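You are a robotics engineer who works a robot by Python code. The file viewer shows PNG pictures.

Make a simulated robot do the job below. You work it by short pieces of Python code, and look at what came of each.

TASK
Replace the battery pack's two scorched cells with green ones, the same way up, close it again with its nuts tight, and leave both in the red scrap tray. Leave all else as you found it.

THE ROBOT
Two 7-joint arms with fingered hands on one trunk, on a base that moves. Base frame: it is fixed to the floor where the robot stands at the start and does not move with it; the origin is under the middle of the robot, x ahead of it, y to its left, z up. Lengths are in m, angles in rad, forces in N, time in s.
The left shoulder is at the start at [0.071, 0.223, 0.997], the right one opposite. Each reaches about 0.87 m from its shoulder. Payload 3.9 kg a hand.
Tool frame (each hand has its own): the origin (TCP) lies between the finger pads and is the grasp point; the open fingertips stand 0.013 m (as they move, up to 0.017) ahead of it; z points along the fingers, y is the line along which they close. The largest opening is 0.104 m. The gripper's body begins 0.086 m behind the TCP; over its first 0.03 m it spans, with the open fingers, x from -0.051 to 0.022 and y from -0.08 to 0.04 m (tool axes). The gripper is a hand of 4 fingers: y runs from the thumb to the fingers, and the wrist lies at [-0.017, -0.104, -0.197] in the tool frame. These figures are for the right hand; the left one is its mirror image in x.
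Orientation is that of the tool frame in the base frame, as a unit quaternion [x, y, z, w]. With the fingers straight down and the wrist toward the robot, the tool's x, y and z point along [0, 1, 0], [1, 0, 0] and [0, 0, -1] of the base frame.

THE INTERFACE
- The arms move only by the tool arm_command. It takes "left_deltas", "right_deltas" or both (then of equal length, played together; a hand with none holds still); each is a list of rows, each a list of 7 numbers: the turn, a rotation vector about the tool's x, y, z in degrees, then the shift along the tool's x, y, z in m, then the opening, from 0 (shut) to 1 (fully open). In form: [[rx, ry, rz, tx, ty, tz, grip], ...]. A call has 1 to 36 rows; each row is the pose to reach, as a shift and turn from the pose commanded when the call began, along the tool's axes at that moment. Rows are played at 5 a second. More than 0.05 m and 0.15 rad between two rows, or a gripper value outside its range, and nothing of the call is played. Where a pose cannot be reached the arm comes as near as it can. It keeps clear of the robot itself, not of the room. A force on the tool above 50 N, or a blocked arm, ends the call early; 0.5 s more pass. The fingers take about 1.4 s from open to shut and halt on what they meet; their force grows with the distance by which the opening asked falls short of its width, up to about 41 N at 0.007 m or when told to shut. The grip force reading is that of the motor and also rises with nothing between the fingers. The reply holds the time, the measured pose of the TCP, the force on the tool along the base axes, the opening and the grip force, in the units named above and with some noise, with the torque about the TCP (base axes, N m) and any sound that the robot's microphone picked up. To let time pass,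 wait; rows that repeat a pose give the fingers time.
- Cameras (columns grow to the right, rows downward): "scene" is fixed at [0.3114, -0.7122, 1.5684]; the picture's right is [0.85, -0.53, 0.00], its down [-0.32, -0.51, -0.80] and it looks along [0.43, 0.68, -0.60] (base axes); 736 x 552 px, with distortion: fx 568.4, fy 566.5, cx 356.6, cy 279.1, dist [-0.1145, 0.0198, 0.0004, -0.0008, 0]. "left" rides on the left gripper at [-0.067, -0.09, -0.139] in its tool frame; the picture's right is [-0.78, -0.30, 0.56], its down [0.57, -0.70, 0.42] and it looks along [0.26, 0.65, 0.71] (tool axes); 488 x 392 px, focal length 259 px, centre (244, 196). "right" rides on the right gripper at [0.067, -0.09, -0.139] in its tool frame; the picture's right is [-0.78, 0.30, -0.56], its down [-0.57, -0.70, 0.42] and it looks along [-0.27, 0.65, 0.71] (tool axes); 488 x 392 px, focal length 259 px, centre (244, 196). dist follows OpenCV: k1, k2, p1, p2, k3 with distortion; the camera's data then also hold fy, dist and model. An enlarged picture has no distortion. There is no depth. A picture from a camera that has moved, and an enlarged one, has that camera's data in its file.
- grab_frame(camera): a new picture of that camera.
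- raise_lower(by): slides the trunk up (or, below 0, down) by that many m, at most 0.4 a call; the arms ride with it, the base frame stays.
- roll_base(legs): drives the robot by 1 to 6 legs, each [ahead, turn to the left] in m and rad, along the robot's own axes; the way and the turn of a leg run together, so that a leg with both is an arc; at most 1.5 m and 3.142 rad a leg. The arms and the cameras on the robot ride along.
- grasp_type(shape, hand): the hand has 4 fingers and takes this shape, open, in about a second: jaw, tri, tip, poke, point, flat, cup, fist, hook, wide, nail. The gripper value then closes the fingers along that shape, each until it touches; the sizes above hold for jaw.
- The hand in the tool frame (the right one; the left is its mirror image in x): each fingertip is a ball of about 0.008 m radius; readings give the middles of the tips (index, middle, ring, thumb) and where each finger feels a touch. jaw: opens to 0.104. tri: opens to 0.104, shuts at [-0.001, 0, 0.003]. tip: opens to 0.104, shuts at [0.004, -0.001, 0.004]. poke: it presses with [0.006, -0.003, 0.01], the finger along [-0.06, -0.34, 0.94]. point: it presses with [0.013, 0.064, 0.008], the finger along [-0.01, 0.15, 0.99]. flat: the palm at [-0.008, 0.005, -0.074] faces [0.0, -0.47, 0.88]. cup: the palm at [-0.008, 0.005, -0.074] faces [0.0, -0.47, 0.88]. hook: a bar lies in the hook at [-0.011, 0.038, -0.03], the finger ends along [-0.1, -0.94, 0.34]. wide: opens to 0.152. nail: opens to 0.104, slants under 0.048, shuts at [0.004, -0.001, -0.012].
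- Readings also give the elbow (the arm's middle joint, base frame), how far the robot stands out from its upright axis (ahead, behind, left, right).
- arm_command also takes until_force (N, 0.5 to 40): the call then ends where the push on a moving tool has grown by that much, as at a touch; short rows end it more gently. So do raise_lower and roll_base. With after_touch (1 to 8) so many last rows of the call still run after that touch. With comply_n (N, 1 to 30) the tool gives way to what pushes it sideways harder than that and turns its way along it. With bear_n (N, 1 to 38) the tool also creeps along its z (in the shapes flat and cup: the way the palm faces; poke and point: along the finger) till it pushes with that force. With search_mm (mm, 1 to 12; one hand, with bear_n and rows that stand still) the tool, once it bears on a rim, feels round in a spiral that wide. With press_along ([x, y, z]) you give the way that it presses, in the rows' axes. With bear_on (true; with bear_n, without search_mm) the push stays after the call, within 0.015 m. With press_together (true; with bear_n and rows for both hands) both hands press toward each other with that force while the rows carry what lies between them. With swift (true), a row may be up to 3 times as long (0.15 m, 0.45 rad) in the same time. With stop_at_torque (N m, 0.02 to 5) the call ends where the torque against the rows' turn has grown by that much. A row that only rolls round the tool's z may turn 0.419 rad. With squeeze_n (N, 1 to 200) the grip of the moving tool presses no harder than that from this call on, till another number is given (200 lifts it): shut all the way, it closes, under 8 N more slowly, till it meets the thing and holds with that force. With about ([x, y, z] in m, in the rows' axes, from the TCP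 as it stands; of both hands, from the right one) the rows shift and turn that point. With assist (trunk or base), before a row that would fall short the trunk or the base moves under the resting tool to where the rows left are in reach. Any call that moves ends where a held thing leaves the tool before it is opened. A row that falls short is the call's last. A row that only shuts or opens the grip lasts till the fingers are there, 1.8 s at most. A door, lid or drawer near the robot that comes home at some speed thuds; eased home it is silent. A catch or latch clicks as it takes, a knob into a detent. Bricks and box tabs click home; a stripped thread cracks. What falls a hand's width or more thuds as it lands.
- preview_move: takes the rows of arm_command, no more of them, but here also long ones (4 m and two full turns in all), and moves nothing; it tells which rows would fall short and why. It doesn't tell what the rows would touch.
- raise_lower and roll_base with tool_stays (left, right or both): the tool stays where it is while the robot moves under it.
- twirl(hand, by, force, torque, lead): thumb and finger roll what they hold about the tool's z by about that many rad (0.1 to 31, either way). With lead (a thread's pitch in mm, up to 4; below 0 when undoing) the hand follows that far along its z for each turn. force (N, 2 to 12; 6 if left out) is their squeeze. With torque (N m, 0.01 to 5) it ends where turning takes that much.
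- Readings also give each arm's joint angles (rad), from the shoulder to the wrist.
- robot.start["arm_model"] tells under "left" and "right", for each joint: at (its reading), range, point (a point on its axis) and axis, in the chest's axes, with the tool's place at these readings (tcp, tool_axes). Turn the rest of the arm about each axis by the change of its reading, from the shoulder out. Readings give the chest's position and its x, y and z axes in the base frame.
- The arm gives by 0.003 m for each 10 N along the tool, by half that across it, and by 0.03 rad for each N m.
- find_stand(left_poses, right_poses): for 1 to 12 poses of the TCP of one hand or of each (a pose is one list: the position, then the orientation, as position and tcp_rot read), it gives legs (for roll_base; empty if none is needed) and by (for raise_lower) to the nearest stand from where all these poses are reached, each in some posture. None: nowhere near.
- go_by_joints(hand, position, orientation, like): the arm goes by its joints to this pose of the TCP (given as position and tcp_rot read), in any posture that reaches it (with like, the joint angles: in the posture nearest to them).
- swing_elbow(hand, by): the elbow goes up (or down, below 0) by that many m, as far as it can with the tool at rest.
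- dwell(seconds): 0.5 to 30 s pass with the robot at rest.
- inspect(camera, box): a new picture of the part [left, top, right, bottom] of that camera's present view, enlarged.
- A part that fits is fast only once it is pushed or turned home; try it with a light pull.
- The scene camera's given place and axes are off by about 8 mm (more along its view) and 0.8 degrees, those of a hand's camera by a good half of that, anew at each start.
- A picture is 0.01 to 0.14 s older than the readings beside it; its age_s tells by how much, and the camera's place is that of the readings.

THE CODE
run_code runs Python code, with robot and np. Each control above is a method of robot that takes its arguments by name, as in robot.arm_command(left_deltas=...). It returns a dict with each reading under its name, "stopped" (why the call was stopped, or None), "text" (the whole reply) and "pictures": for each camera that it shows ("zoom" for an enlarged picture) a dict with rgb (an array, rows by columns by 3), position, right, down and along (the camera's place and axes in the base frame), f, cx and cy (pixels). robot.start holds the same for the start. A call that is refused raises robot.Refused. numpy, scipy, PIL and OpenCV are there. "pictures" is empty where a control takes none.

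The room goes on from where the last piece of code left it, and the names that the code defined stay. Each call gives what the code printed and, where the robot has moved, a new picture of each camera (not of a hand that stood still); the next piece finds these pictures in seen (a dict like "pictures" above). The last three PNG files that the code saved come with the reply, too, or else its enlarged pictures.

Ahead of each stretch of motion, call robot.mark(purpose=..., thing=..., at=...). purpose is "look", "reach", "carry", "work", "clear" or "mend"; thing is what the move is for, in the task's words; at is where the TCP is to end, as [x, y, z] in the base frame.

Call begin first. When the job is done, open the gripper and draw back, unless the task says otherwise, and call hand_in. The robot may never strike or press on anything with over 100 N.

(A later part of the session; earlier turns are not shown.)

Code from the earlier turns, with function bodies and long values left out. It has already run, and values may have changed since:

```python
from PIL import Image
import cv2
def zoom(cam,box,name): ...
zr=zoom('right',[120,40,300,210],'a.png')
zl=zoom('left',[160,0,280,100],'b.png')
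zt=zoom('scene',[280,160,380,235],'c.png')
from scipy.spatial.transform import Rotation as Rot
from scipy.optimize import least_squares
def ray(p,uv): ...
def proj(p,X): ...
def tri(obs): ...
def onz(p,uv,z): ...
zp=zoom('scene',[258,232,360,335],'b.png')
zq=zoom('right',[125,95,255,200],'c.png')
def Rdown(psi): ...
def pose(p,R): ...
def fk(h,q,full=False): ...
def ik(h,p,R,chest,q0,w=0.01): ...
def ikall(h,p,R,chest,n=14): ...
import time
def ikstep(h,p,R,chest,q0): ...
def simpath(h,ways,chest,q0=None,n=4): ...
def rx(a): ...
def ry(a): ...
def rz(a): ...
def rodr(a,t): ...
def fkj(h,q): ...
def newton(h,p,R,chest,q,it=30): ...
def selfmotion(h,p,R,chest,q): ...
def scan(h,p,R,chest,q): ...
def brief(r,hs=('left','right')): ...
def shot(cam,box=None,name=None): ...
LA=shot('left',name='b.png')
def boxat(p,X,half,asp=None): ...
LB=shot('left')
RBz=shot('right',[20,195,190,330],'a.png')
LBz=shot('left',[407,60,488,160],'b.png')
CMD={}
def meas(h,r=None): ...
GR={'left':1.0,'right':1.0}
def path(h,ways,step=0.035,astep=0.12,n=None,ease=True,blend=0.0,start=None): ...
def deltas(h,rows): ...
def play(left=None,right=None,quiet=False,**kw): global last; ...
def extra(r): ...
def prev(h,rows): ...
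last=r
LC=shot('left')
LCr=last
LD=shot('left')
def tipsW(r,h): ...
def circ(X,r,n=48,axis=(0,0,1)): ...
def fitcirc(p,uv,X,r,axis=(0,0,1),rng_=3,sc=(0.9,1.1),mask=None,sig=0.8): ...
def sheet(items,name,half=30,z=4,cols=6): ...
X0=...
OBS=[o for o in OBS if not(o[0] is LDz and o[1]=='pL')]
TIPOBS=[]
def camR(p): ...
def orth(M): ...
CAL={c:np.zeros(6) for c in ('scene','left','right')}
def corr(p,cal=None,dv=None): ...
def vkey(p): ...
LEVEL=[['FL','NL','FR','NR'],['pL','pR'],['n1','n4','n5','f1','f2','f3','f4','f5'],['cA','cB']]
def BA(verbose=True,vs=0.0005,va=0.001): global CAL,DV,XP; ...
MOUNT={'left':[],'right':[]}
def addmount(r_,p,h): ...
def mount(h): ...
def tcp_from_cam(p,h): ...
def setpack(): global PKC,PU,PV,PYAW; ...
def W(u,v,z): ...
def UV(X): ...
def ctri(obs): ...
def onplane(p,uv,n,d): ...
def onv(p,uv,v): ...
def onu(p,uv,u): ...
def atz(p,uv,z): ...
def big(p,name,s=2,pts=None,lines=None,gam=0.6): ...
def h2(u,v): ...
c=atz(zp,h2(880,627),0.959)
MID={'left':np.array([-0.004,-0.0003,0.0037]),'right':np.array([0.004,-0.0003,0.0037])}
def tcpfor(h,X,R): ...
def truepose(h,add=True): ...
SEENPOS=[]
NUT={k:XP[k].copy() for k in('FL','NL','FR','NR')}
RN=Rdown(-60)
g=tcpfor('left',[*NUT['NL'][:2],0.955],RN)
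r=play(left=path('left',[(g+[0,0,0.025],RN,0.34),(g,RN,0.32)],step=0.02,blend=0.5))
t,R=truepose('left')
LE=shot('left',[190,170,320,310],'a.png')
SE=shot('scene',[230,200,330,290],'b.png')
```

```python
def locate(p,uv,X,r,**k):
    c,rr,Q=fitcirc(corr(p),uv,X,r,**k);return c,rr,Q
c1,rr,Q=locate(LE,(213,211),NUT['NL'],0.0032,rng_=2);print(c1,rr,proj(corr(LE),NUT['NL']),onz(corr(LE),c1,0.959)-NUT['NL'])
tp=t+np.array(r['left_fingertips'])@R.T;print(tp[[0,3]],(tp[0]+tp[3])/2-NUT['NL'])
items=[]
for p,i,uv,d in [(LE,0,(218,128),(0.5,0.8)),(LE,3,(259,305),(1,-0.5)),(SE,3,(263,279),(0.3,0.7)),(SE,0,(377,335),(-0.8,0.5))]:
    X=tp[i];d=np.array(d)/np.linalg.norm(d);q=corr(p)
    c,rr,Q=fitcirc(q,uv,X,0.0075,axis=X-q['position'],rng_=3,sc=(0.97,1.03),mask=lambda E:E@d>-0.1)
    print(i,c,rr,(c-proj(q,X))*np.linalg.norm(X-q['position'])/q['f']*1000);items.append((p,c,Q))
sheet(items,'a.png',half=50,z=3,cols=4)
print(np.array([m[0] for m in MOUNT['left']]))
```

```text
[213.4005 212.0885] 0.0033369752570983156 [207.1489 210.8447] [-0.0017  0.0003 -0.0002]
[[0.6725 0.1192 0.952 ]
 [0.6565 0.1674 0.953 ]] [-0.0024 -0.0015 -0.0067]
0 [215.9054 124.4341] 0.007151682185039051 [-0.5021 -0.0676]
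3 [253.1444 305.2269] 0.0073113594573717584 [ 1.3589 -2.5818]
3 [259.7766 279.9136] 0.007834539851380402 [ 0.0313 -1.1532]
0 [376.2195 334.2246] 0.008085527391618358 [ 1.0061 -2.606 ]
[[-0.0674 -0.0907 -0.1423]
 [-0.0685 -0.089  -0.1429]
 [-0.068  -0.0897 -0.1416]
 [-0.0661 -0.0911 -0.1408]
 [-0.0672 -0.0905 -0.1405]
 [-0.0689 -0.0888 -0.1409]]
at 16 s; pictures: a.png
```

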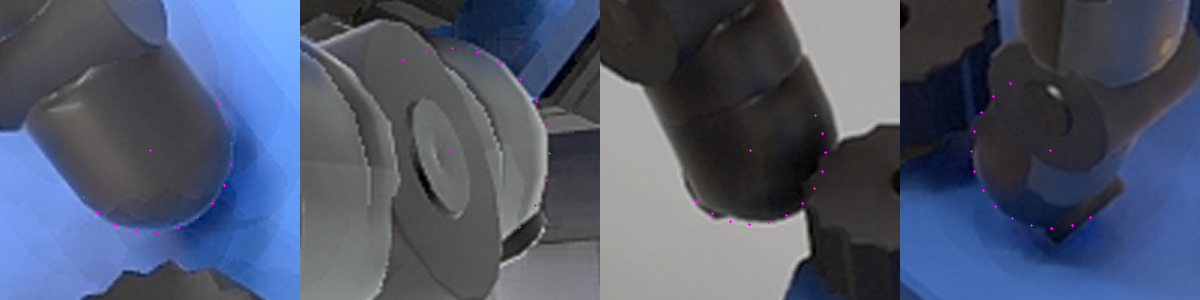

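```python
BIAS={'left':np.array([0.001,0.0014,0.001]),'right':np.zeros(3)}
# my record of the commanded pose was off by the start reading's noise: shift the record
CMD['left']=(CMD['left'][0]-BIAS['left'],CMD['left'][1])
robot.mark(purpose='work',thing='nut',at=g.tolist())
r=play(left=path('left',[(g,RN,0.28)],n=1))
def twirl(h,**k):
    global last
    r=robot.twirl(hand=h,**k);last=r;brief(r,[h]);extra(r);print(r[h+'_fingertips'],r[h+'_tcp_rot'])
    return r
r=twirl('left',by=-6.28,lead=-1.5,force=8)
LE2=shot('left',[190,170,320,310],'a.png');SE2=shot('scene',[230,200,330,290],'b.png')
```

```text
left err mm [-0.7  1.9 -1.3] deg [0.22 0.06 0.02]
left [0.6698 0.1485 0.9574] F [-0.3, 0.0, -0.5] T [0.0, -0.02, 0.03] w 0.0284 gf 0.2 q [0.436, 1.063, -0.463, 2.203, 1.286, -1.183, -0.124]
stopped: None t 16.8
>> left joints allow a turn about the tool's z of: [3.142, -2.618]
left [0.6711 0.1468 0.9597] F [0.5, -0.5, 0.9] T [-0.01, 0.05, -0.01] w 0.0484 gf 0.2 q [1.246, 1.47, -1.426, 2.222, 1.595, -0.627, -0.058]
stopped: None t 71.0
>> fingers rolled: -6.283
>> strokes: 6
[[-0.0098, 0.0305, 0.004], [0.0113, -0.0039, -0.0459], [0.0298, -0.0061, -0.054], [-0.0001, -0.0332, 0.003]] [0.966, 0.259, -0.013, 0.001]
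at 71 s; pictures: scene, left, a.png, b.png
```

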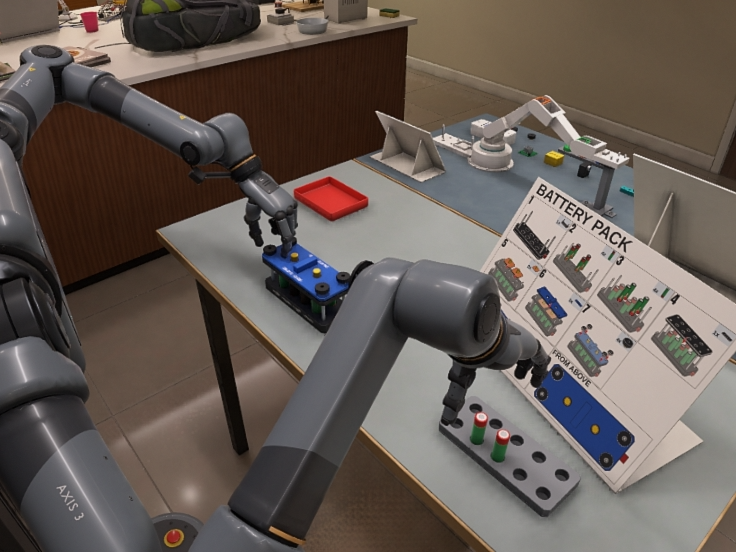

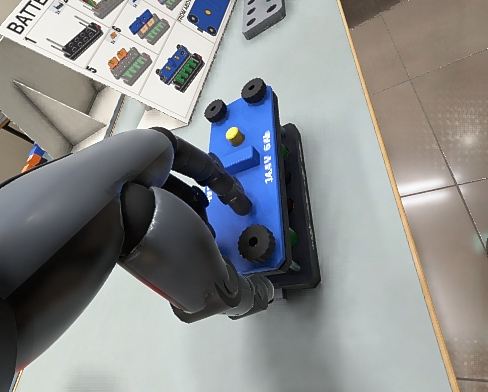

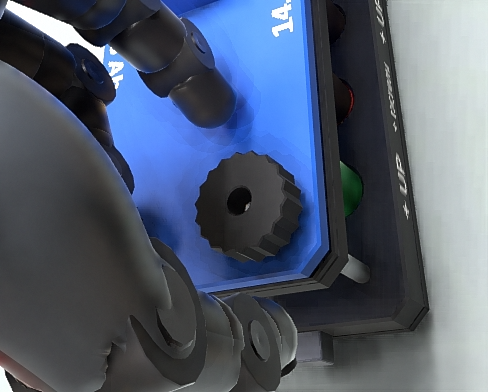

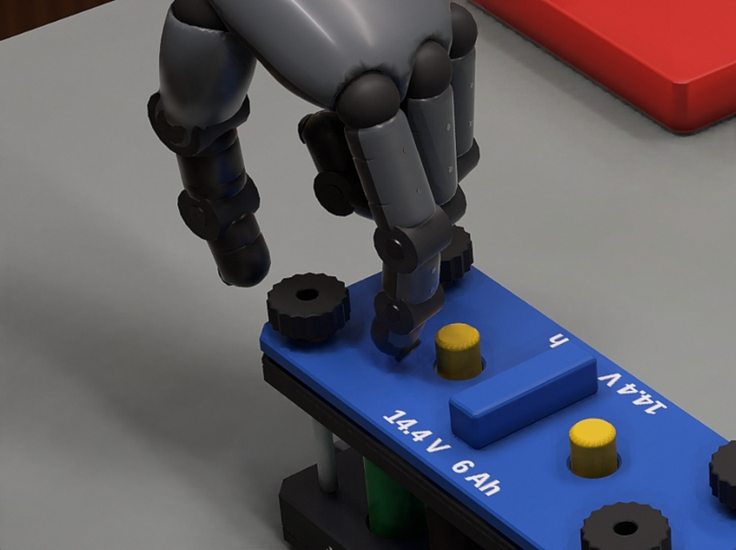

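```python
print(last['text'])
SF=shot('scene',[250,228,360,310],'a.png');LF=shot('left',[190,65,310,165],'b.png')
big(LE2,'c.png')
```

```text
time_s: 71.0
left_position: [0.6711, 0.1468, 0.9597]
left_tcp_rot: [0.966, 0.259, -0.013, 0.001]
left_ft_force: [0.5, -0.5, 0.9]
left_mean force: [-0.03, 0.1, -0.13]
left_wrist_torque: [-0.01, 0.05, -0.01]
left_gripper_width: 0.0484
left_gripper_force: 0.2
left_shape: tip
left_fingertips: [[-0.0098, 0.0305, 0.004], [0.0113, -0.0039, -0.0459], [0.0298, -0.0061, -0.054], [-0.0001, -0.0332, 0.003]]
left_joint angles: [1.246, 1.47, -1.426, 2.222, 1.595, -0.627, -0.058]
left_elbow: [0.3885, 0.4759, 1.265]
right_position: [0.6903, -0.4001, 1.0493]
right_tcp_rot: [0.656, 0.755, 0.003, 0.002]
right_ft_force: [0.5, 0.6, 0.3]
right_mean force: [-0.1, 0.24, -0.05]
right_wrist_torque: [-0.04, 0.0, 0.0]
right_gripper_width: 0.1038
right_gripper_force: 0.1
right_shape: jaw
right_fingertips: [[0.0119, 0.0588, 0.0029], [-0.0109, 0.0603, 0.0036], [-0.0351, 0.0602, 0.0003], [-0.0001, -0.0602, 0.0008]]
right_joint angles: [0.054, 1.077, 0.239, 2.122, 1.079, -1.433, 0.272]
right_elbow: [0.2796, -0.4833, 1.086]
trunk travel left (down, up): [-0.666, 0.274]
robot x, y, heading: [0.1636, 0.0028, 0.001]
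stands out: [0.602, 0.235, 0.549, 0.557]
chest position: [0.1671, -0.0007, 1.2124]
chest axes: [[1.0, 0.0015, -0.0001], [-0.0015, 1.0, 0.0], [0.0001, 0.0, 1.0]]
fingers rolled: -6.283
strokes: 6
at 71 s; pictures: a.png, b.png, c.png
```

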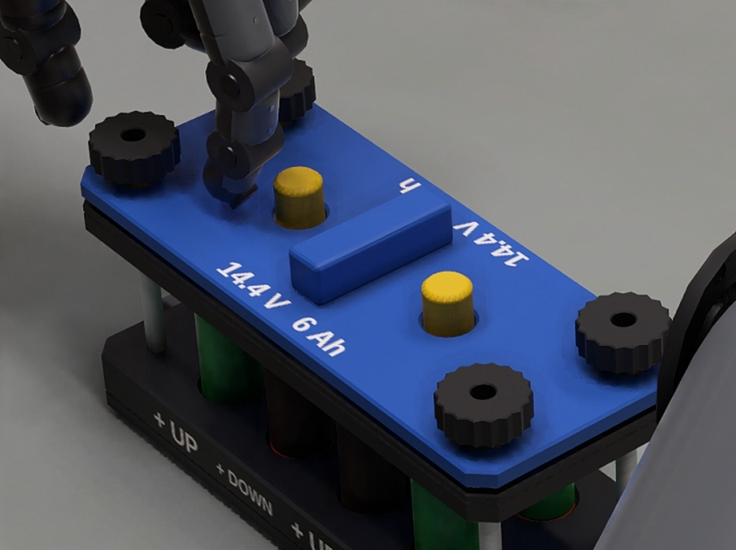

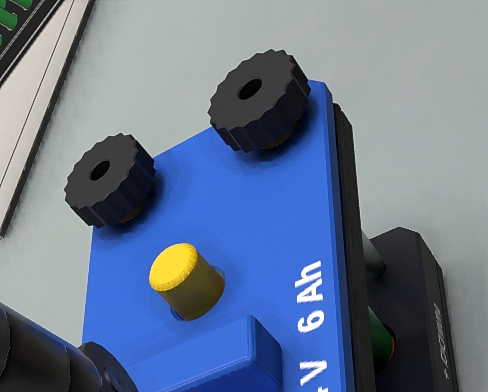

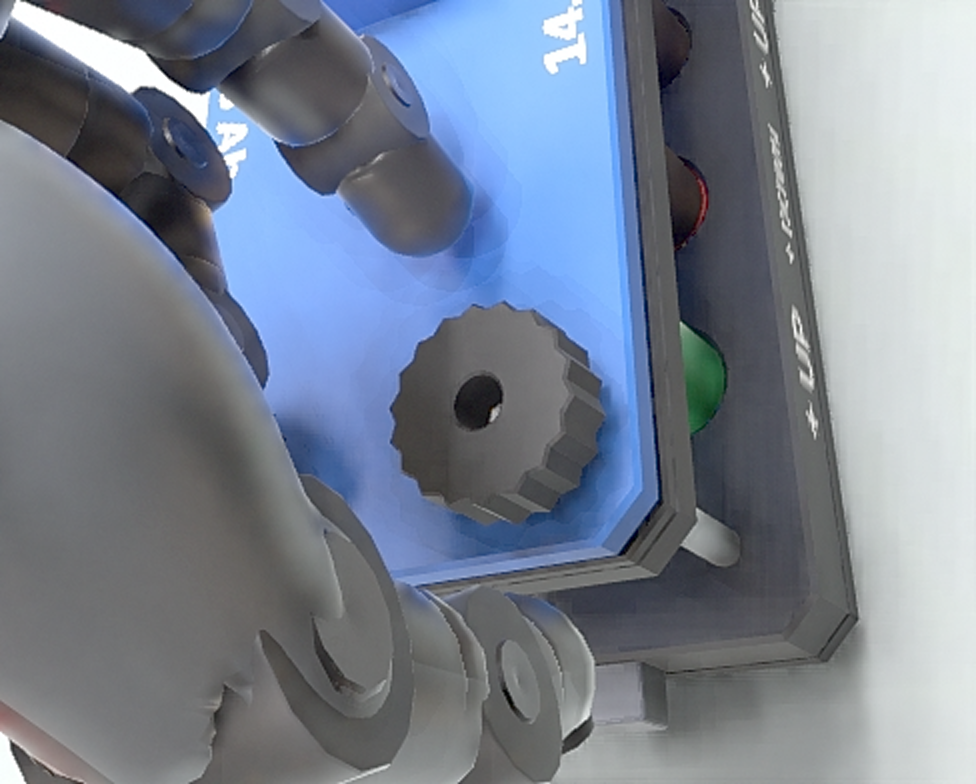

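```python
MODEL=dict(FL=(-0.0798,0.0239,0.9591,0.0032),NL=(-0.0798,-0.0239,0.9591,0.0032),FR=(0.0798,0.0239,0.9591,0.0032),NR=(0.0798,-0.0239,0.9591,0.0032),pL=(-0.0339,0,0.9564,0.0068),pR=(0.0339,0,0.9564,0.0068))
def setpose(c,yaw):
    global PKC,PU,PV,PYAW
    PKC=np.array([c[0],c[1],0.]);PYAW=yaw;a=np.radians(yaw);PV=np.array([np.cos(a),np.sin(a),0]);PU=np.array([np.sin(a),-np.cos(a),0])
def fitpack(obs,apply=True,show=None):
    O=[];items=[]
    for p,d in obs:
        q=corr(p)
        for k,uv in d.items():
            m=MODEL[k];X=W(*m[:3])
            if uv is None: uv=proj(q,X)
            c,rr,Q=fitcirc(q,uv,X,m[3],rng_=3,sc=(0.97,1.03));O.append((q,m,c,k));items.append((p,c,Q))
    if show:sheet(items,show,half=40,z=2,cols=6)
    def f(x):
        a=np.radians(x[2]);V=np.array([np.cos(a),np.sin(a),0]);U=np.array([np.sin(a),-np.cos(a),0]);o=[]
        for q,m,c,k in O:
            X=np.array([x[0],x[1],m[2]])+m[0]*U+m[1]*V;o.append((proj(q,X)-c)*np.linalg.norm(X-q['position'])/q['f']*1000)
        return np.concatenate(o)
    s=least_squares(f,[PKC[0],PKC[1],PYAW],x_scale=[1e-3,1e-3,1]);print('pack',s.x,'moved mm',((s.x[:2]-PKC[:2])*1000).round(1),'deg %.2f'%(s.x[2]-PYAW),'res',s.fun.round(1))
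    if apply:setpose(s.x[:2],s.x[2])
    return s.x
PK0=(PKC.copy(),PYAW)
fitpack([(SF,dict(pL=(298,182),pR=(447,286),FR=(624,320),NR=(483,391)))])
fitpack([(LF,dict(pR=(173,266),FR=(100,170),NR=(250,89)))],apply=False)
def height(p,uv,u,v,r=0.0032,z0=0.96):
    q=corr(p);c,rr,Q=fitcirc(q,uv,W(u,v,z0),r,rng_=3,sc=(0.97,1.03));o,d=ray(q,c);B=W(u,v,0)
    s=-((o-B)[:2]@d[:2])/(d[:2]@d[:2]);X=o+s*d;return UV(X)
print(height(SF,(133,134),-0.0798,-0.0239),height(LE2,(239,200),-0.0798,-0.0239))
print(W(-0.0798,-0.0239,0.96)-NUT['NL'])
t,R=meas('left');print('nut in tool',R.T@(W(-0.0798,-0.0239,0.956)-t))
```

```text
pack [0.6984 0.0687 8.6846] moved mm [-2.1 -0. ] deg 1.51 res [ 0. -0. -0. -0. -0. -0.  0.  0.]
pack [0.6967 0.0722 9.1285] moved mm [-1.7  3.6] deg 0.44 res [ 0.1  0.4 -0.5 -0.2  0.3 -0.3]
[-0.0799 -0.0241  0.9597] [-0.0804 -0.0235  0.9577]
[-0.0041 -0.0009  0.0008]
nut in tool [-0.0086 -0.0017  0.0039]
at 71 s; pictures: none, as the robot has not moved
```

```python
for i in range(4):
    p=shot('left');q=shot('right')
    print(p['position'],Rot.from_matrix(orth(camR(p))).as_rotvec(degrees=True).round(2),np.array(last['left_position']),last['left_tcp_rot'],'|',q['position'],np.array(last['right_position']))
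    if i<3: last=robot.dwell(seconds=0.5)
LF2=shot('left',[190,65,310,165],'b.png')
fitpack([(LF2,dict(pR=(173,266),FR=(100,170),NR=(250,89)))],apply=False)
```

```text
[0.5708 0.1922 1.1027] [ -0.09 141.93 -35.79] [0.6711 0.1468 0.9597] [0.966, 0.259, -0.013, 0.001] | [ 0.5908 -0.3451  1.1888] [ 0.6903 -0.4001  1.0493]
[0.5708 0.1922 1.1027] [ -0.09 141.93 -35.79] [0.6711 0.1468 0.9597] [0.966, 0.259, -0.013, 0.001] | [ 0.5908 -0.3451  1.1888] [ 0.6903 -0.4001  1.0493]
[0.5708 0.1922 1.1027] [ -0.09 141.93 -35.79] [0.6711 0.1468 0.9597] [0.966, 0.259, -0.013, 0.001] | [ 0.5908 -0.3451  1.1888] [ 0.6902 -0.4001  1.0493]
[0.5708 0.1922 1.1027] [ -0.09 141.93 -35.79] [0.6711 0.1468 0.9597] [0.966, 0.259, -0.013, 0.001] | [ 0.5908 -0.3451  1.1888] [ 0.6902 -0.4001  1.0493]
pack [0.6967 0.0722 9.132 ] moved mm [-1.7  3.6] deg 0.45 res [ 0.1  0.4 -0.5 -0.2  0.3 -0.3]
at 72 s; pictures: scene, b.png
```

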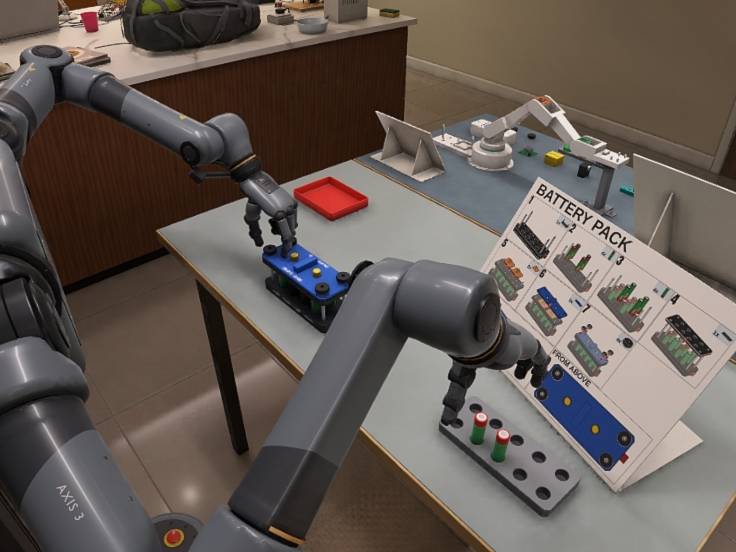

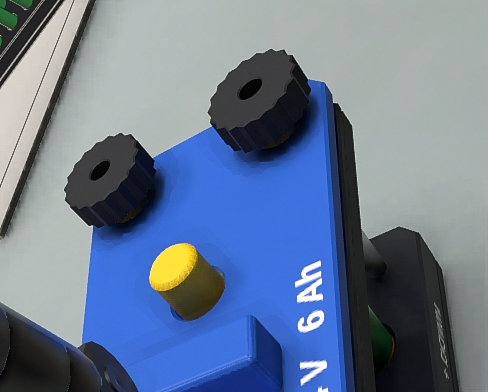

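```python
cur=(PKC.copy(),PYAW);setpose(*PK0)
q=corr(RBz);im=RBz['rgb'].astype(float).mean(2)
for k,(u,v) in dict(FL=(139,94),NL=(73,184),FR=(435,219),NR=(401,306)).items():
    w=im[v-5:v+6,u-5:u+6];m=w>170;yy,xx=np.nonzero(m);c=(xx.mean()+u-5,yy.mean()+v-5)
    o,d=ray(q,c);B=XP[k];s=-((o-B)[:2]@d[:2])/(d[:2]@d[:2]);print(k,c,UV(o+s*d),np.sqrt(m.sum()/np.pi)*s/q['f'])
setpose(*cur)
shot('right',[150,0,215,52],'a.png');shot('right',[235,0,300,52],'b.png');shot('right',[265,105,335,160],'c.png');
```

```text
FL (np.float64(138.48888888888888), np.float64(94.4)) [-0.0805  0.0236  0.9527] 0.0022488199353715025
NL (np.float64(73.24324324324324), np.float64(184.47297297297297)) [-0.0804 -0.0243  0.9519] 0.002806933456727124
FR (np.float64(435.0740740740741), np.float64(219.44444444444446)) [0.08   0.0237 0.9528] 0.0017761326733020501
NR (np.float64(400.56410256410254), np.float64(306.15384615384613)) [ 0.08   -0.0242  0.9518] 0.0020808933575679907
at 72 s; pictures: a.png, b.png, c.png
```

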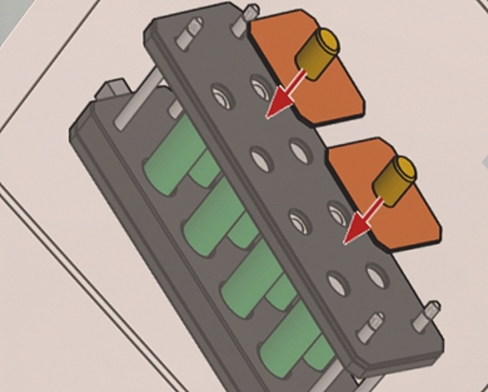

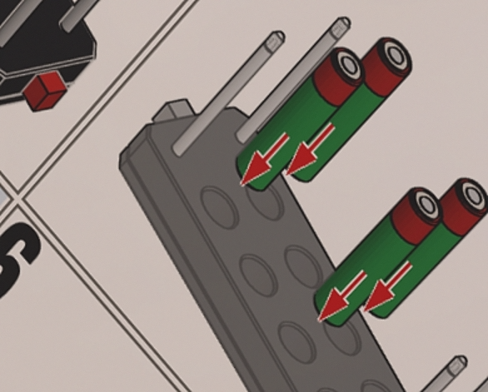

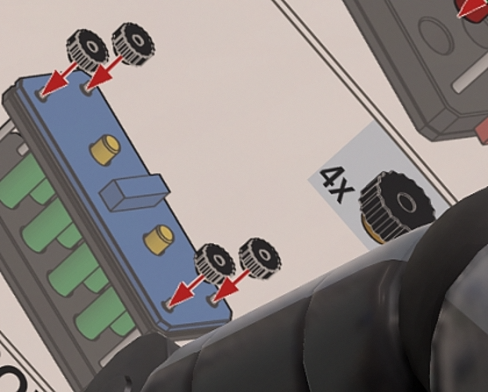

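```python
NOM={h:mount(h) for h in('left','right')}      # frozen reference mounts
def nomtcp(p):
    o,M=NOM[p['cam']];R=orth(camR(p))@M.T;return np.array(p['position'])-R@o,R
def viewcam(p,dv=None,cal=None):
    """camera with mount correction and with a correction dv of the tool pose (shift, turn about the TCP)"""
    q=corr(p,cal)
    if dv is None or p['cam']=='scene':return q
    t,_=nomtcp(p);D=Rot.from_rotvec(dv[3:]).as_matrix()
    q.update(position=t+dv[:3]+D@(q['position']-t),right=D@q['right'],down=D@q['down'],along=D@q['along']);return q
def viewtcp(p,dv):
    t,R=nomtcp(p);return t+dv[:3],Rot.from_rotvec(dv[3:]).as_matrix()@R
EP={0:np.r_[PK0[0][:2],PK0[1]],1:np.r_[PKC[:2],PYAW]}
def Wep(e,m):
    a=np.radians(e[2]);return np.array([e[0]+m[0]*np.sin(a)+m[1]*np.cos(a),e[1]-m[0]*np.cos(a)+m[1]*np.sin(a),m[2]])
OB2=[(p,(0,k) if k in MODEL else k,uv) for p,k,uv,s in OBS]
def addobs(p,ep,d):
    q=corr(p)
    for k,uv in d.items():
        m=MODEL[k];c,rr,Q=fitcirc(q,uv,Wep(EP[ep],m),m[3],rng_=3,sc=(0.97,1.03));OB2.append((p,(ep,k),c))
addobs(SF,1,dict(pL=(298,182),pR=(447,286),FR=(624,320),NR=(483,391)));addobs(LF,1,dict(pR=(173,266),FR=(100,170),NR=(250,89)))
addobs(LE,0,dict(NL=(213,212)));addobs(LE2,1,dict(NL=(239,200)));OB2[-1]=(LE2,(1,'NL1'),OB2[-1][2]);MODEL['NL1']=(-0.0798,-0.0239,0.9597,0.0032)
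# tips: (picture, hand view, tool point, pixel)
TB=[(p,(LC if r_ is LCr else LD),np.array(r_['left_fingertips'][i]),c) for p,r_,h,i,c in TIPOBS]
TB+=[(LE,LE,np.array([-0.0087,0.024,0.0042]),np.array([215.9,124.4])),(SE,LE,np.array([0.0003,-0.025,0.0036]),np.array([259.8,279.9])),(SE,LE,np.array([-0.0087,0.024,0.0042]),np.array([376.2,334.2]))]
DZ=0.0
def BA2(vs=0.0008,va=0.003):
    global CAL,DV,DZ
    names=sorted({o[1] for o in OB2 if isinstance(o[1],str)});views=sorted({vkey(o[0]) for o in OB2 if o[0]['cam']!='scene'}|{vkey(t[1]) for t in TB});eps=sorted(EP)
    cams=['scene','left','right']
    def unpack(x):
        i=0;cal={};dv={};X={};E={}
        for c in cams:cal[c]=x[i:i+6];i+=6
        for v in views:dv[v]=x[i:i+6];i+=6
        for n in names:X[n]=x[i:i+3];i+=3
        for e in eps:E[e]=x[i:i+3];i+=3
        return cal,dv,X,E,x[i]
    def res(x,det=False):
        cal,dv,X,E,dz=unpack(x);out=[];cache={};D=[]
        def cp(p):
            if id(p) not in cache: cache[id(p)]=viewcam(p,dv.get(vkey(p)),cal)
            return cache[id(p)]
        for p,k,uv in OB2:
            P=X[k] if isinstance(k,str) else Wep(E[k[0]],MODEL[k[1]])+[0,0,dz];q=cp(p)
            e=proj(q,P)-uv;s=np.hypot(0.5,0.00012*q['f']/np.linalg.norm(P-q['position']));out.append(e/s);D.append((p['cam'],k,e))
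        for p,hv,tp,uv in TB:
            q=cp(p);t,R=viewtcp(hv,dv[vkey(hv)]);T=t+R@tp;d=(T-q['position'])@q['along'];e=(proj(q,T)-uv)*d/p['f'];out.append(e/0.0008);D.append((p['cam'],'tip',e*1000))
        for c in cams: out.append(cal[c]/np.array([.006,.006,.010,.012,.012,.012] if c=='scene' else [.004,.004,.005,.007,.007,.007]))
        for v in views: out.append(dv[v]/np.array([vs]*3+[va]*3))
        for g_ in LEVEL[2:]:
            z=np.array([X[n][2] for n in g_ if n in X]);out.append((z-z.mean())/0.0002)
        return D if det else np.concatenate(out)
    x0=np.r_[np.concatenate([CAL[c] for c in cams]),np.zeros(6*len(views)),np.concatenate([X0[n] for n in names]),np.concatenate([EP[e] for e in eps]),DZ]
    s=least_squares(res,x0,x_scale='jac',loss='soft_l1',f_scale=2,max_nfev=25)
    CAL,DV,X,E,DZ=unpack(s.x);X0.update(X);EP.update(E)
    c_,d_,x_,e_,z_=unpack(np.sqrt(np.diag(np.linalg.inv(s.jac.T@s.jac))))
    for c in cams:print(c,(CAL[c][:3]*1000).round(1),np.degrees(CAL[c][3:]).round(2),'sd',(c_[c][:3]*1000).round(1),np.degrees(c_[c][3:]).round(2))
    for e in eps:print(e,EP[e],e_[e])
    print('dz',DZ,z_,'cA',X0['cA'],X0['cB'])
    for v in views:print(v[0],np.array(v[1:4]),(DV[v][:3]*1000).round(1),np.degrees(DV[v][3:]).round(2))
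    print([(a,b,c.round(1).tolist()) for a,b,c in res(s.x,True) if np.abs(c).max()>1.2 or 'tip' in b]);print('cost',s.cost,len(s.fun))
BA2()
print(viewtcp(LE,DV[vkey(LE)])[0],viewtcp(LF,DV[vkey(LF)]),nomtcp(LF))
```

```text
scene [-1.7  2.5 14.7] [-0.08  0.34  0.28] sd [2.4 2.  1.8] [0.11 0.13 0.11]
left [0.5 2.5 1.7] [-0.1   0.18  0.05] sd [0.6 0.7 0.7] [0.15 0.14 0.14]
right [-4.8 -0.6  3.9] [-0.01 -0.34  0.19] sd [1.1 1.1 0.9] [0.15 0.14 0.13]
0 [0.7008 0.0691 7.0944] [0.0006 0.0005 0.123 ]
1 [0.6987 0.069  8.6795] [0.0006 0.0006 0.1554]
dz -0.000734549595666359 0.0006456698147542101 cA [ 0.7415 -0.3638  0.9301] [ 0.7464 -0.4034  0.9301]
left [0.4573 0.3734 1.3304] [ 0.2 -0.1  0.2] [-0.08 -0.06  0.02]
left [0.5139 0.2545 1.233 ] [-0.3  0.2 -0.8] [ 0.04  0.04 -0.03]
left [0.5508 0.1881 1.1575] [-0.3  0.1 -0.9] [ 0.1  -0.01  0.12]
left [0.5656 0.1876 1.0988] [0.5 0.4 0.9] [-0.01  0.    0.01]
left [0.5708 0.1922 1.1027] [-0.1 -0.7  0.8] [-0.07 -0.04 -0.1 ]
right [0.4166 0.0739 1.372 ] [-0.4  0.3 -0.3] [0.04 0.11 0.04]
right [0.4168 0.0755 1.1622] [-0.4  0.1  0.4] [ 0.07 -0.01 -0.05]
right [0.5814 0.0762 1.3728] [ 0.6 -0.2 -0.3] [-0.01 -0.02 -0.02]
right [ 0.5901 -0.3451  1.1903] [0.3 0.  0.1] [-0.04 -0.06  0.02]
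[('left', 'tip', [0.5, 0.5]), ('left', 'tip', [-0.3, -0.1]), ('left', 'tip', [-0.3, 0.9]), ('left', 'tip', [-1.1, -0.4]), ('scene', 'tip', [0.4, 0.6]), ('scene', 'tip', [-1.3, -0.5]), ('scene', 'tip', [-0.3, 0.0]), ('scene', 'tip', [0.1, 0.7]), ('left', 'tip', [-0.1, -0.5]), ('scene', 'tip', [0.6, -0.1]), ('scene', 'tip', [-0.2, 0.5])]
cost 20.01260547732815 272
[0.6694 0.1445 0.9578] (array([0.671 , 0.1466, 0.9599]), array([[ 0.8662,  0.4992, -0.0226],
       [ 0.4992, -0.8665, -0.0072],
       [-0.0232, -0.0051, -0.9997]])) (array([0.6711, 0.1474, 0.9591]), array([[ 0.8653,  0.5007, -0.0234],
       [ 0.5007, -0.8656, -0.0061],
       [-0.0233, -0.0064, -0.9997]]))
at 72 s; pictures: none, as the robot has not moved
```

```python
for k in list(MODEL): m=MODEL[k];MODEL[k]=(m[0],m[1],m[2]+DZ,m[3])
DZ=0.0;setpose(EP[1][:2],EP[1][2])
def deltas(h,rows,about=None):
    p0,R0=CMD[h];a=np.zeros(3) if about is None else np.array(about)
    out=[]
    for p,R,g_ in rows:
        d=np.r_[Rot.from_matrix(R0.T@R).as_rotvec(degrees=True),R0.T@(p+R@a-p0-R0@a),np.clip(g_,0,1)]
        out.append([float(x) for x in np.round(d,7)])
    return out
def play(left=None,right=None,quiet=False,**kw):
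    global last
    a={};rows={'left':left,'right':right}
    n=max(len(x) for x in rows.values() if x)
    for h,x in rows.items():
        if x: rows[h]=x+[x[-1]]*(n-len(x));a[h+'_deltas']=deltas(h,rows[h],kw.get('about'))
    r=robot.arm_command(**a,**kw);last=r
    for h,x in rows.items():
        if x:
            GR[h]=x[-1][2]
            if r['stopped'] or 'bear_n' in kw or 'comply_n' in kw: CMD[h]=(meas(h)[0],x[-1][1])
            else: CMD[h]=(x[-1][0],x[-1][1])
            if not quiet:
                p,R=meas(h);print(h,'err mm',((p-x[-1][0])*1000).round(1),'deg',Rot.from_matrix(R@x[-1][1].T).as_rotvec(degrees=True).round(2))
    if not quiet: brief(r,[h for h in rows if rows[h]])
    extra(r)
    return r
def extra(r):
    known=('time_s','left_','right_','trunk travel','robot x','stands out','chest ','left joints allow','right joints allow')
    for l in r['text'].split('\n'):
        if not l.startswith(known) or 'mean force' in l or 'touch' in l: print('>>',l)
def rollrows(h,X,psi0,psi1,g0,g1=None,dpsi=15,dz=0.0,n=None):
    n=n or max(1,int(np.ceil(abs(psi1-psi0)/dpsi))+1);v=np.ones(n)
    if n>=4:v[0]=0.55;v[-1]=0.45
    s=np.cumsum(v)/v.sum();g1=g0 if g1 is None else g1
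    return [(tcpfor(h,np.array(X)+[0,0,dz*x],Rdown(psi0+(psi1-psi0)*x)),Rdown(psi0+(psi1-psi0)*x),g0+(g1-g0)*x) for x in s]
CMD['left']=meas('left');GR['left']=0.46
XN=W(-0.0798,-0.0239,0.9555)
rows=path('left',[(tcpfor('left',XN,Rdown(-75)),Rdown(-75),0.34),(tcpfor('left',XN,Rdown(-135)),Rdown(-135),0.32)],astep=0.135)
rr=rows+rollrows('left',XN,-135,0,0.32,dpsi=12)
print(len(rr));print(robot.preview_move(left_deltas=deltas('left',rr))['text'])
```

```text
24
every row is in reach
left fingertips at the last pose, as now bent (base frame): [[0.694, 0.139, 0.955], [0.659, 0.159, 1.005], [0.656, 0.178, 1.013], [0.63, 0.148, 0.956]]
at 72 s; pictures: scene
```

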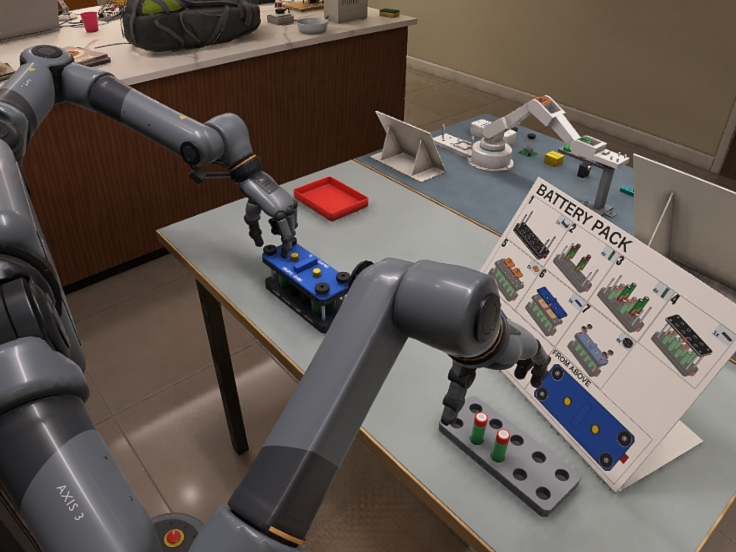

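```python
robot.mark(purpose='work',thing='nut',at=rows[-1][0].tolist())
r=play(left=rows)
def hcam(p,r_=None):
    """hand picture with the tool pose taken as the mean of the reading and the picture's own"""
    h=p['cam'];t,R=nomtcp(p);t2,R2=meas(h,r_)
    dv=np.r_[(t2-t)*0.6,Rot.from_matrix(R2@R.T).as_rotvec()*0.5];q=viewcam(p,dv);q['tcp']=viewtcp(p,dv);return q
def nut_in_tool(p,X,name=None,uv=None,rng_=8):
    q=hcam(p);t,R=q['tcp']
    c,rr,Q=fitcirc(q,proj(q,X) if uv is None else uv,X,0.0032,rng_=rng_,sc=(0.97,1.03))
    P=onz(q,c,X[2]);print('nut top seen at',P,'r %.2f'%(rr*1000),'off mm',((P-X)*1000).round(1),'in tool',(R.T@(P-t)*1000).round(1))
    if name:sheet([(p,c,Q)],name,half=120,z=3,cols=1)
    return P
LBOX=[190,170,320,310]
P=nut_in_tool(shot('left',LBOX),W(-0.0798,-0.0239,0.959),'a.png');print(r['left_fingertips'])
SG=shot('scene',[250,222,360,304],'b.png')
```

```text
left err mm [-1.6 -0.6 -0.9] deg [-0.15 -0.06 -0.18]
left [0.6641 0.1406 0.9583] F [0.3, 1.1, -0.4] T [0.0, 0.01, 0.01] w 0.034 gf 0.0 q [1.251, 1.072, -1.227, 1.698, 2.197, -1.445, -1.553]
stopped: None t 75.1
nut top seen at [0.6624 0.1452 0.959 ] r 3.34 off mm [-0.7  0.9  0. ] in tool [-4.8 -1.3 -0.6]
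[[-0.0091, 0.024, 0.0036], [0.0113, -0.0039, -0.0459], [0.0298, -0.0061, -0.054], [0.0002, -0.0256, 0.0038]]
at 75 s; pictures: scene, left, a.png, b.png
```

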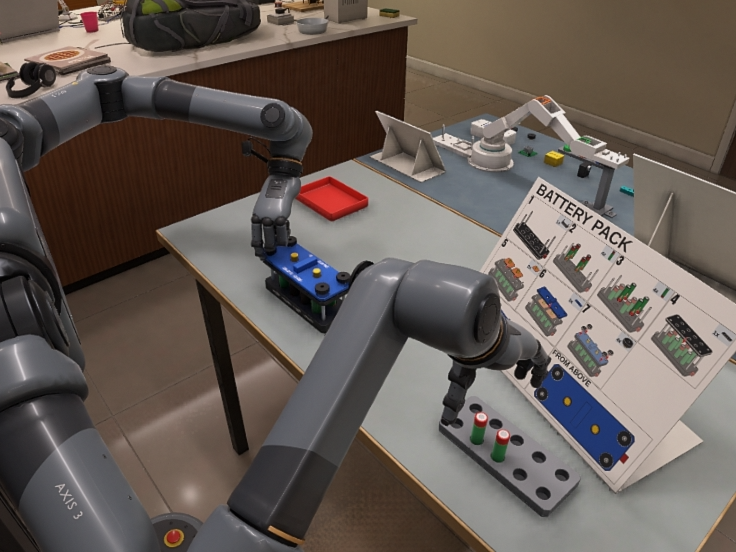

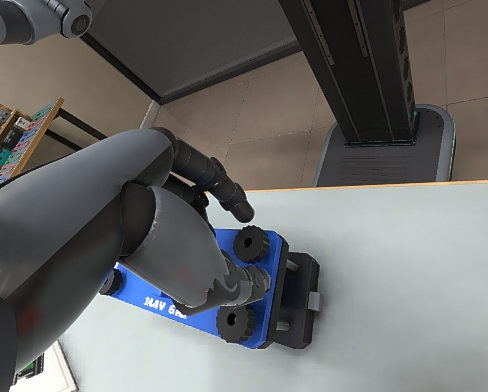

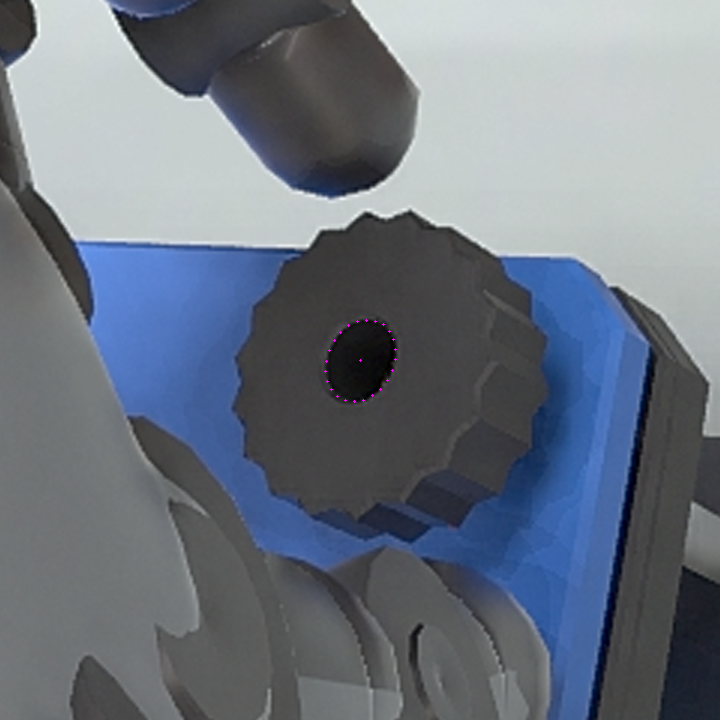

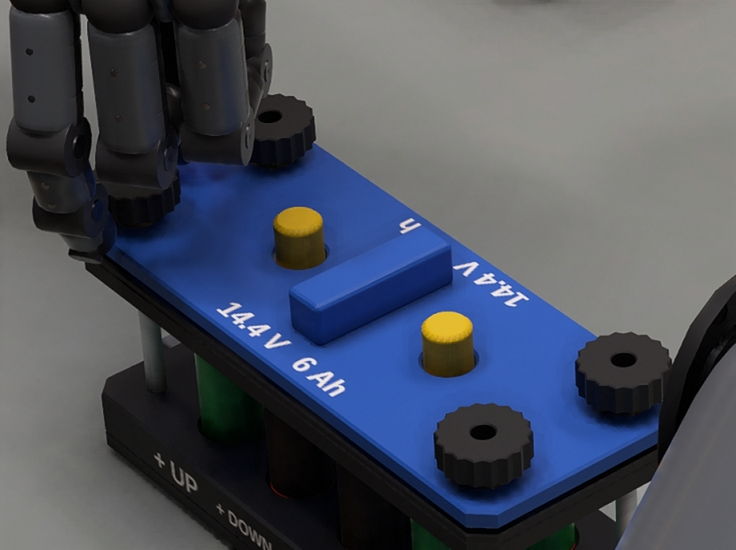

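```python
def hold(h,g_,n=1): return [(CMD[h][0],CMD[h][1],g_)]*n
t0=time.time()
r=play(left=hold('left',0.12),squeeze_n=8);print(r['left_fingertips'])
P=nut_in_tool(shot('left',LBOX),W(-0.0798,-0.0239,0.959),'a.png')
r=play(left=rollrows('left',XN,-135,0,0.12,dpsi=12,dz=0.0004),about=[float(x) for x in MID['left']]);print(r['left_fingertips'])
XN=XN+[0,0,0.0004]
P=nut_in_tool(shot('left',LBOX),W(-0.0798,-0.0239,0.9594),'b.png')
SBOX=[250,222,360,304]
SG=shot('scene',SBOX,'c.png');fitpack([(SG,dict(pL=None,pR=None,FR=None,NR=None))]);print(time.time()-t0)
```

```text
left err mm [-1.8  0.7 -0.1] deg [ 0.06 -0.15  0.08]
left [0.6639 0.1419 0.9591] F [-0.7, 0.9, -0.1] T [-0.02, 0.02, 0.04] w 0.0228 gf 8.6 q [1.25, 1.072, -1.227, 1.698, 2.197, -1.443, -1.552]
stopped: None t 76.6
>> left_mean force: [0.09, 0.19, 0.3]
>> left_touch: [[-0.0067, 0.0107, 0.0037], -, -, [-0.0008, -0.0118, 0.002]]
>> right_mean force: [-0.01, -0.05, -0.01]
[[-0.0084, 0.0157, 0.0039], [0.011, -0.0035, -0.0511], [0.0301, -0.0066, -0.0586], [0.0005, -0.0177, 0.002]]
nut top seen at [0.6616 0.1443 0.959 ] r 3.35 off mm [-1.5  0.   0. ] in tool [-4.2 -0.4 -0.2]
left err mm [-0.4  1.7  1. ] deg [ 0.24 -0.08  0.49]
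left [0.663  0.15   0.9606] F [-2.4, 0.2, 0.3] T [0.03, 0.02, -0.01] w 0.0208 gf 7.9 q [1.094, 1.377, -1.4, 2.429, 0.628, -1.199, 1.557]
stopped: None t 79.7
>> left_touch: [[-0.0066, 0.0104, 0.0036], -, -, [-0.0006, -0.0132, 0.0027]]
[[-0.0084, 0.0157, 0.0039], [0.0113, -0.0016, -0.0571], [0.0296, -0.0039, -0.0648], [0.0009, -0.0186, 0.0024]]
nut top seen at [0.6623 0.1461 0.9594] r 3.28 off mm [-0.7  1.8  0. ] in tool [-4.  -1.1  0.6]
pack [0.6988 0.069  8.6417] moved mm [0. 0.] deg -0.04 res [ 0.  0. -0.  0. -0. -0.  0. -0.]
27.617789030075073
at 80 s; pictures: scene, left, a.png, b.png, c.png
```

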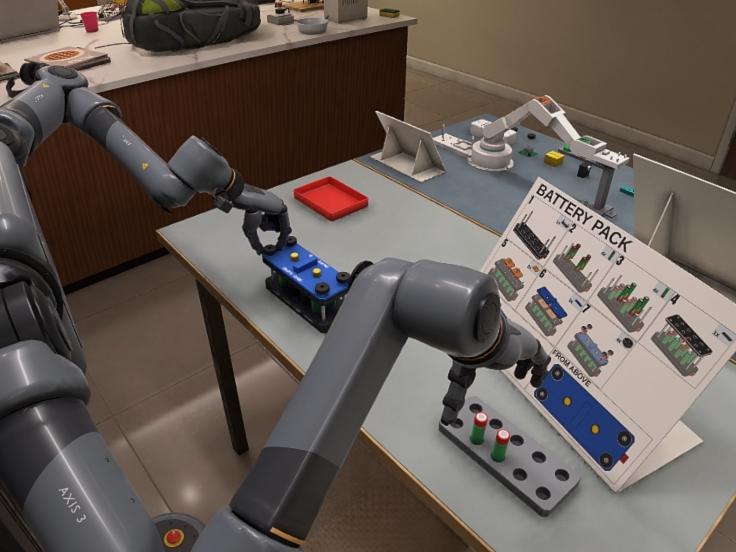

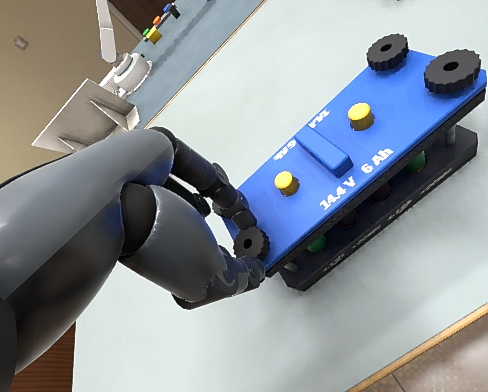

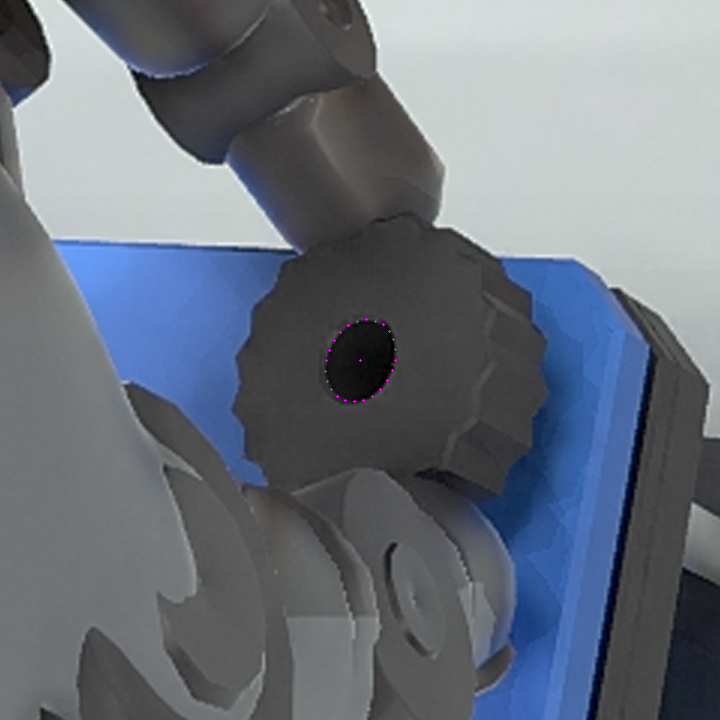

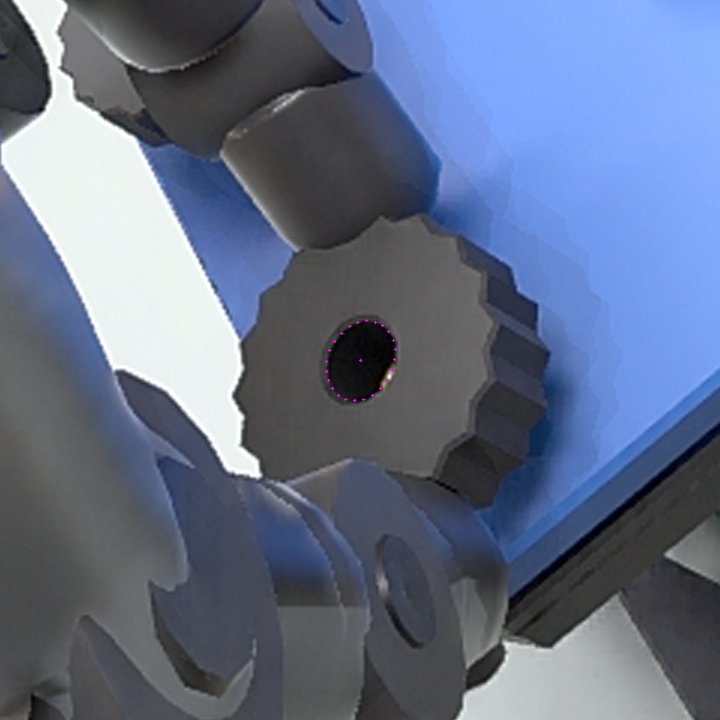

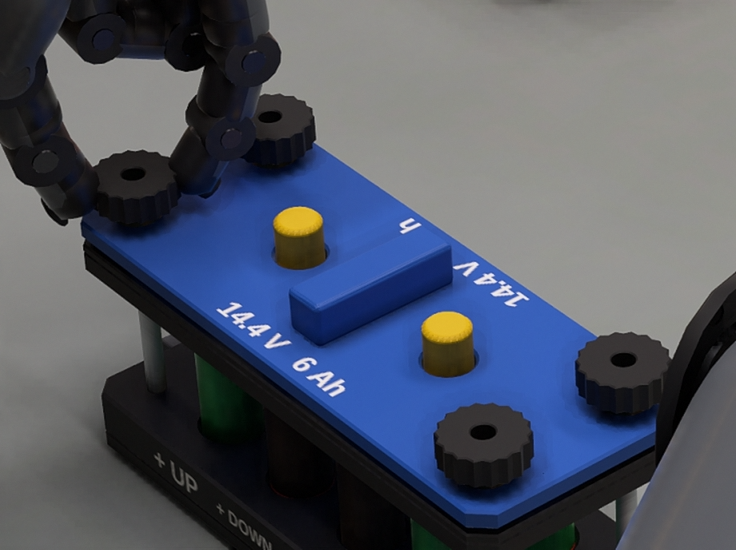

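```python
NUV=dict(NL=(-0.0798,-0.0239),FL=(-0.0798,0.0239),NR=(0.0798,-0.0239),FR=(0.0798,0.0239))
def nutz(p,k,z0):
    u,v=NUV[k];X=height(p,proj(corr(p),W(u,v,z0)),u,v,z0=z0);return X
print(nutz(SG,'NL',0.9595),nutz(SF,'NL',0.959))
AB=[float(x) for x in MID['left']]
def stroke(h,X,psi_from,psi_a,psi_b,dz,first=False,go=0.32,gc=0.14,quiet=True,**kw):
    """open, turn back from psi_from to psi_a, shut, turn to psi_b"""
    rows=[]
    if not first: rows+=hold(h,go)+rollrows(h,X,psi_from,psi_a,go,dpsi=19)
    pa=tcpfor(h,X,Rdown(psi_a))
    rows+=[(pa,Rdown(psi_a),gc)]+rollrows(h,X,psi_a,psi_b,gc,dpsi=14,dz=dz)
    r=play(**{h:rows},about=[float(x) for x in MID[h]],quiet=quiet,**kw)
    print('t',r['time_s'],'F',r[h+'_ft_force'],'T',r[h+'_wrist_torque'],'w',r[h+'_gripper_width'],'gf',r[h+'_gripper_force'],r['stopped'],'err',((meas(h)[0]-rows[-1][0])*1000).round(1))
    return r
zn=0.9594
for i in range(3):
    r=stroke('left',XN,0,-135,0,0.0004,squeeze_n=9);XN=XN+[0,0,0.0004]
    SG=shot('scene',SBOX,'c.png');fitpack([(SG,dict(pL=None,pR=None,FR=None,NR=None))]);X=nutz(SG,'NL',zn+0.0004);zn=X[2];print('nut',X)
    if r['stopped']:break
P=nut_in_tool(shot('left',LBOX),W(-0.0798,-0.0239,zn),'b.png')
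```

```text
[-0.0799 -0.0241  0.9592] [-0.0799 -0.0241  0.9589]
>> left_touch: [[-0.0059, 0.0116, 0.0048], -, -, [-0.0006, -0.0118, 0.0033]]
t 86.6 F [0.1, 1.9, 0.6] T [0.04, 0.03, -0.06] w 0.0185 gf 8.0 None err [-0.1  0.6  1.2]
pack [0.6987 0.069  8.7195] moved mm [-0.1 -0. ] deg 0.08 res [ 0.1  0.1 -0.   0.  -0.  -0.   0.  -0. ]
nut [-0.0799 -0.024   0.9596]
>> left_touch: [[-0.0059, 0.0107, 0.0043], -, -, [-0.0007, -0.0131, 0.0034]]
t 93.2 F [0.2, 2.8, -0.1] T [-0.05, 0.0, -0.03] w 0.0201 gf 8.7 None err [-1.   0.1  0.8]
pack [0.6987 0.069  8.7126] moved mm [0. 0.] deg -0.01 res [ 0.1  0.1 -0.   0.  -0.  -0.   0.  -0.1]
nut [-0.0799 -0.024   0.96  ]
>> left_touch: [[-0.0057, 0.0118, 0.004], -, -, [-0.0019, -0.0126, 0.0026]]
t 100.1 F [1.4, 1.1, 0.2] T [0.01, -0.04, -0.01] w 0.0226 gf 9.0 None err [-0.4  0.7  0.5]
pack [0.6987 0.069  8.7101] moved mm [0. 0.] deg -0.00 res [ 0.1  0.1 -0.   0.  -0.  -0.   0.  -0.1]
nut [-0.0799 -0.024   0.9604]
nut top seen at [0.6628 0.1451 0.9604] r 3.33 off mm [-0.1  0.8  0. ] in tool [-3.9 -0.1  0.5]
at 100 s; pictures: scene, c.png, b.png
```

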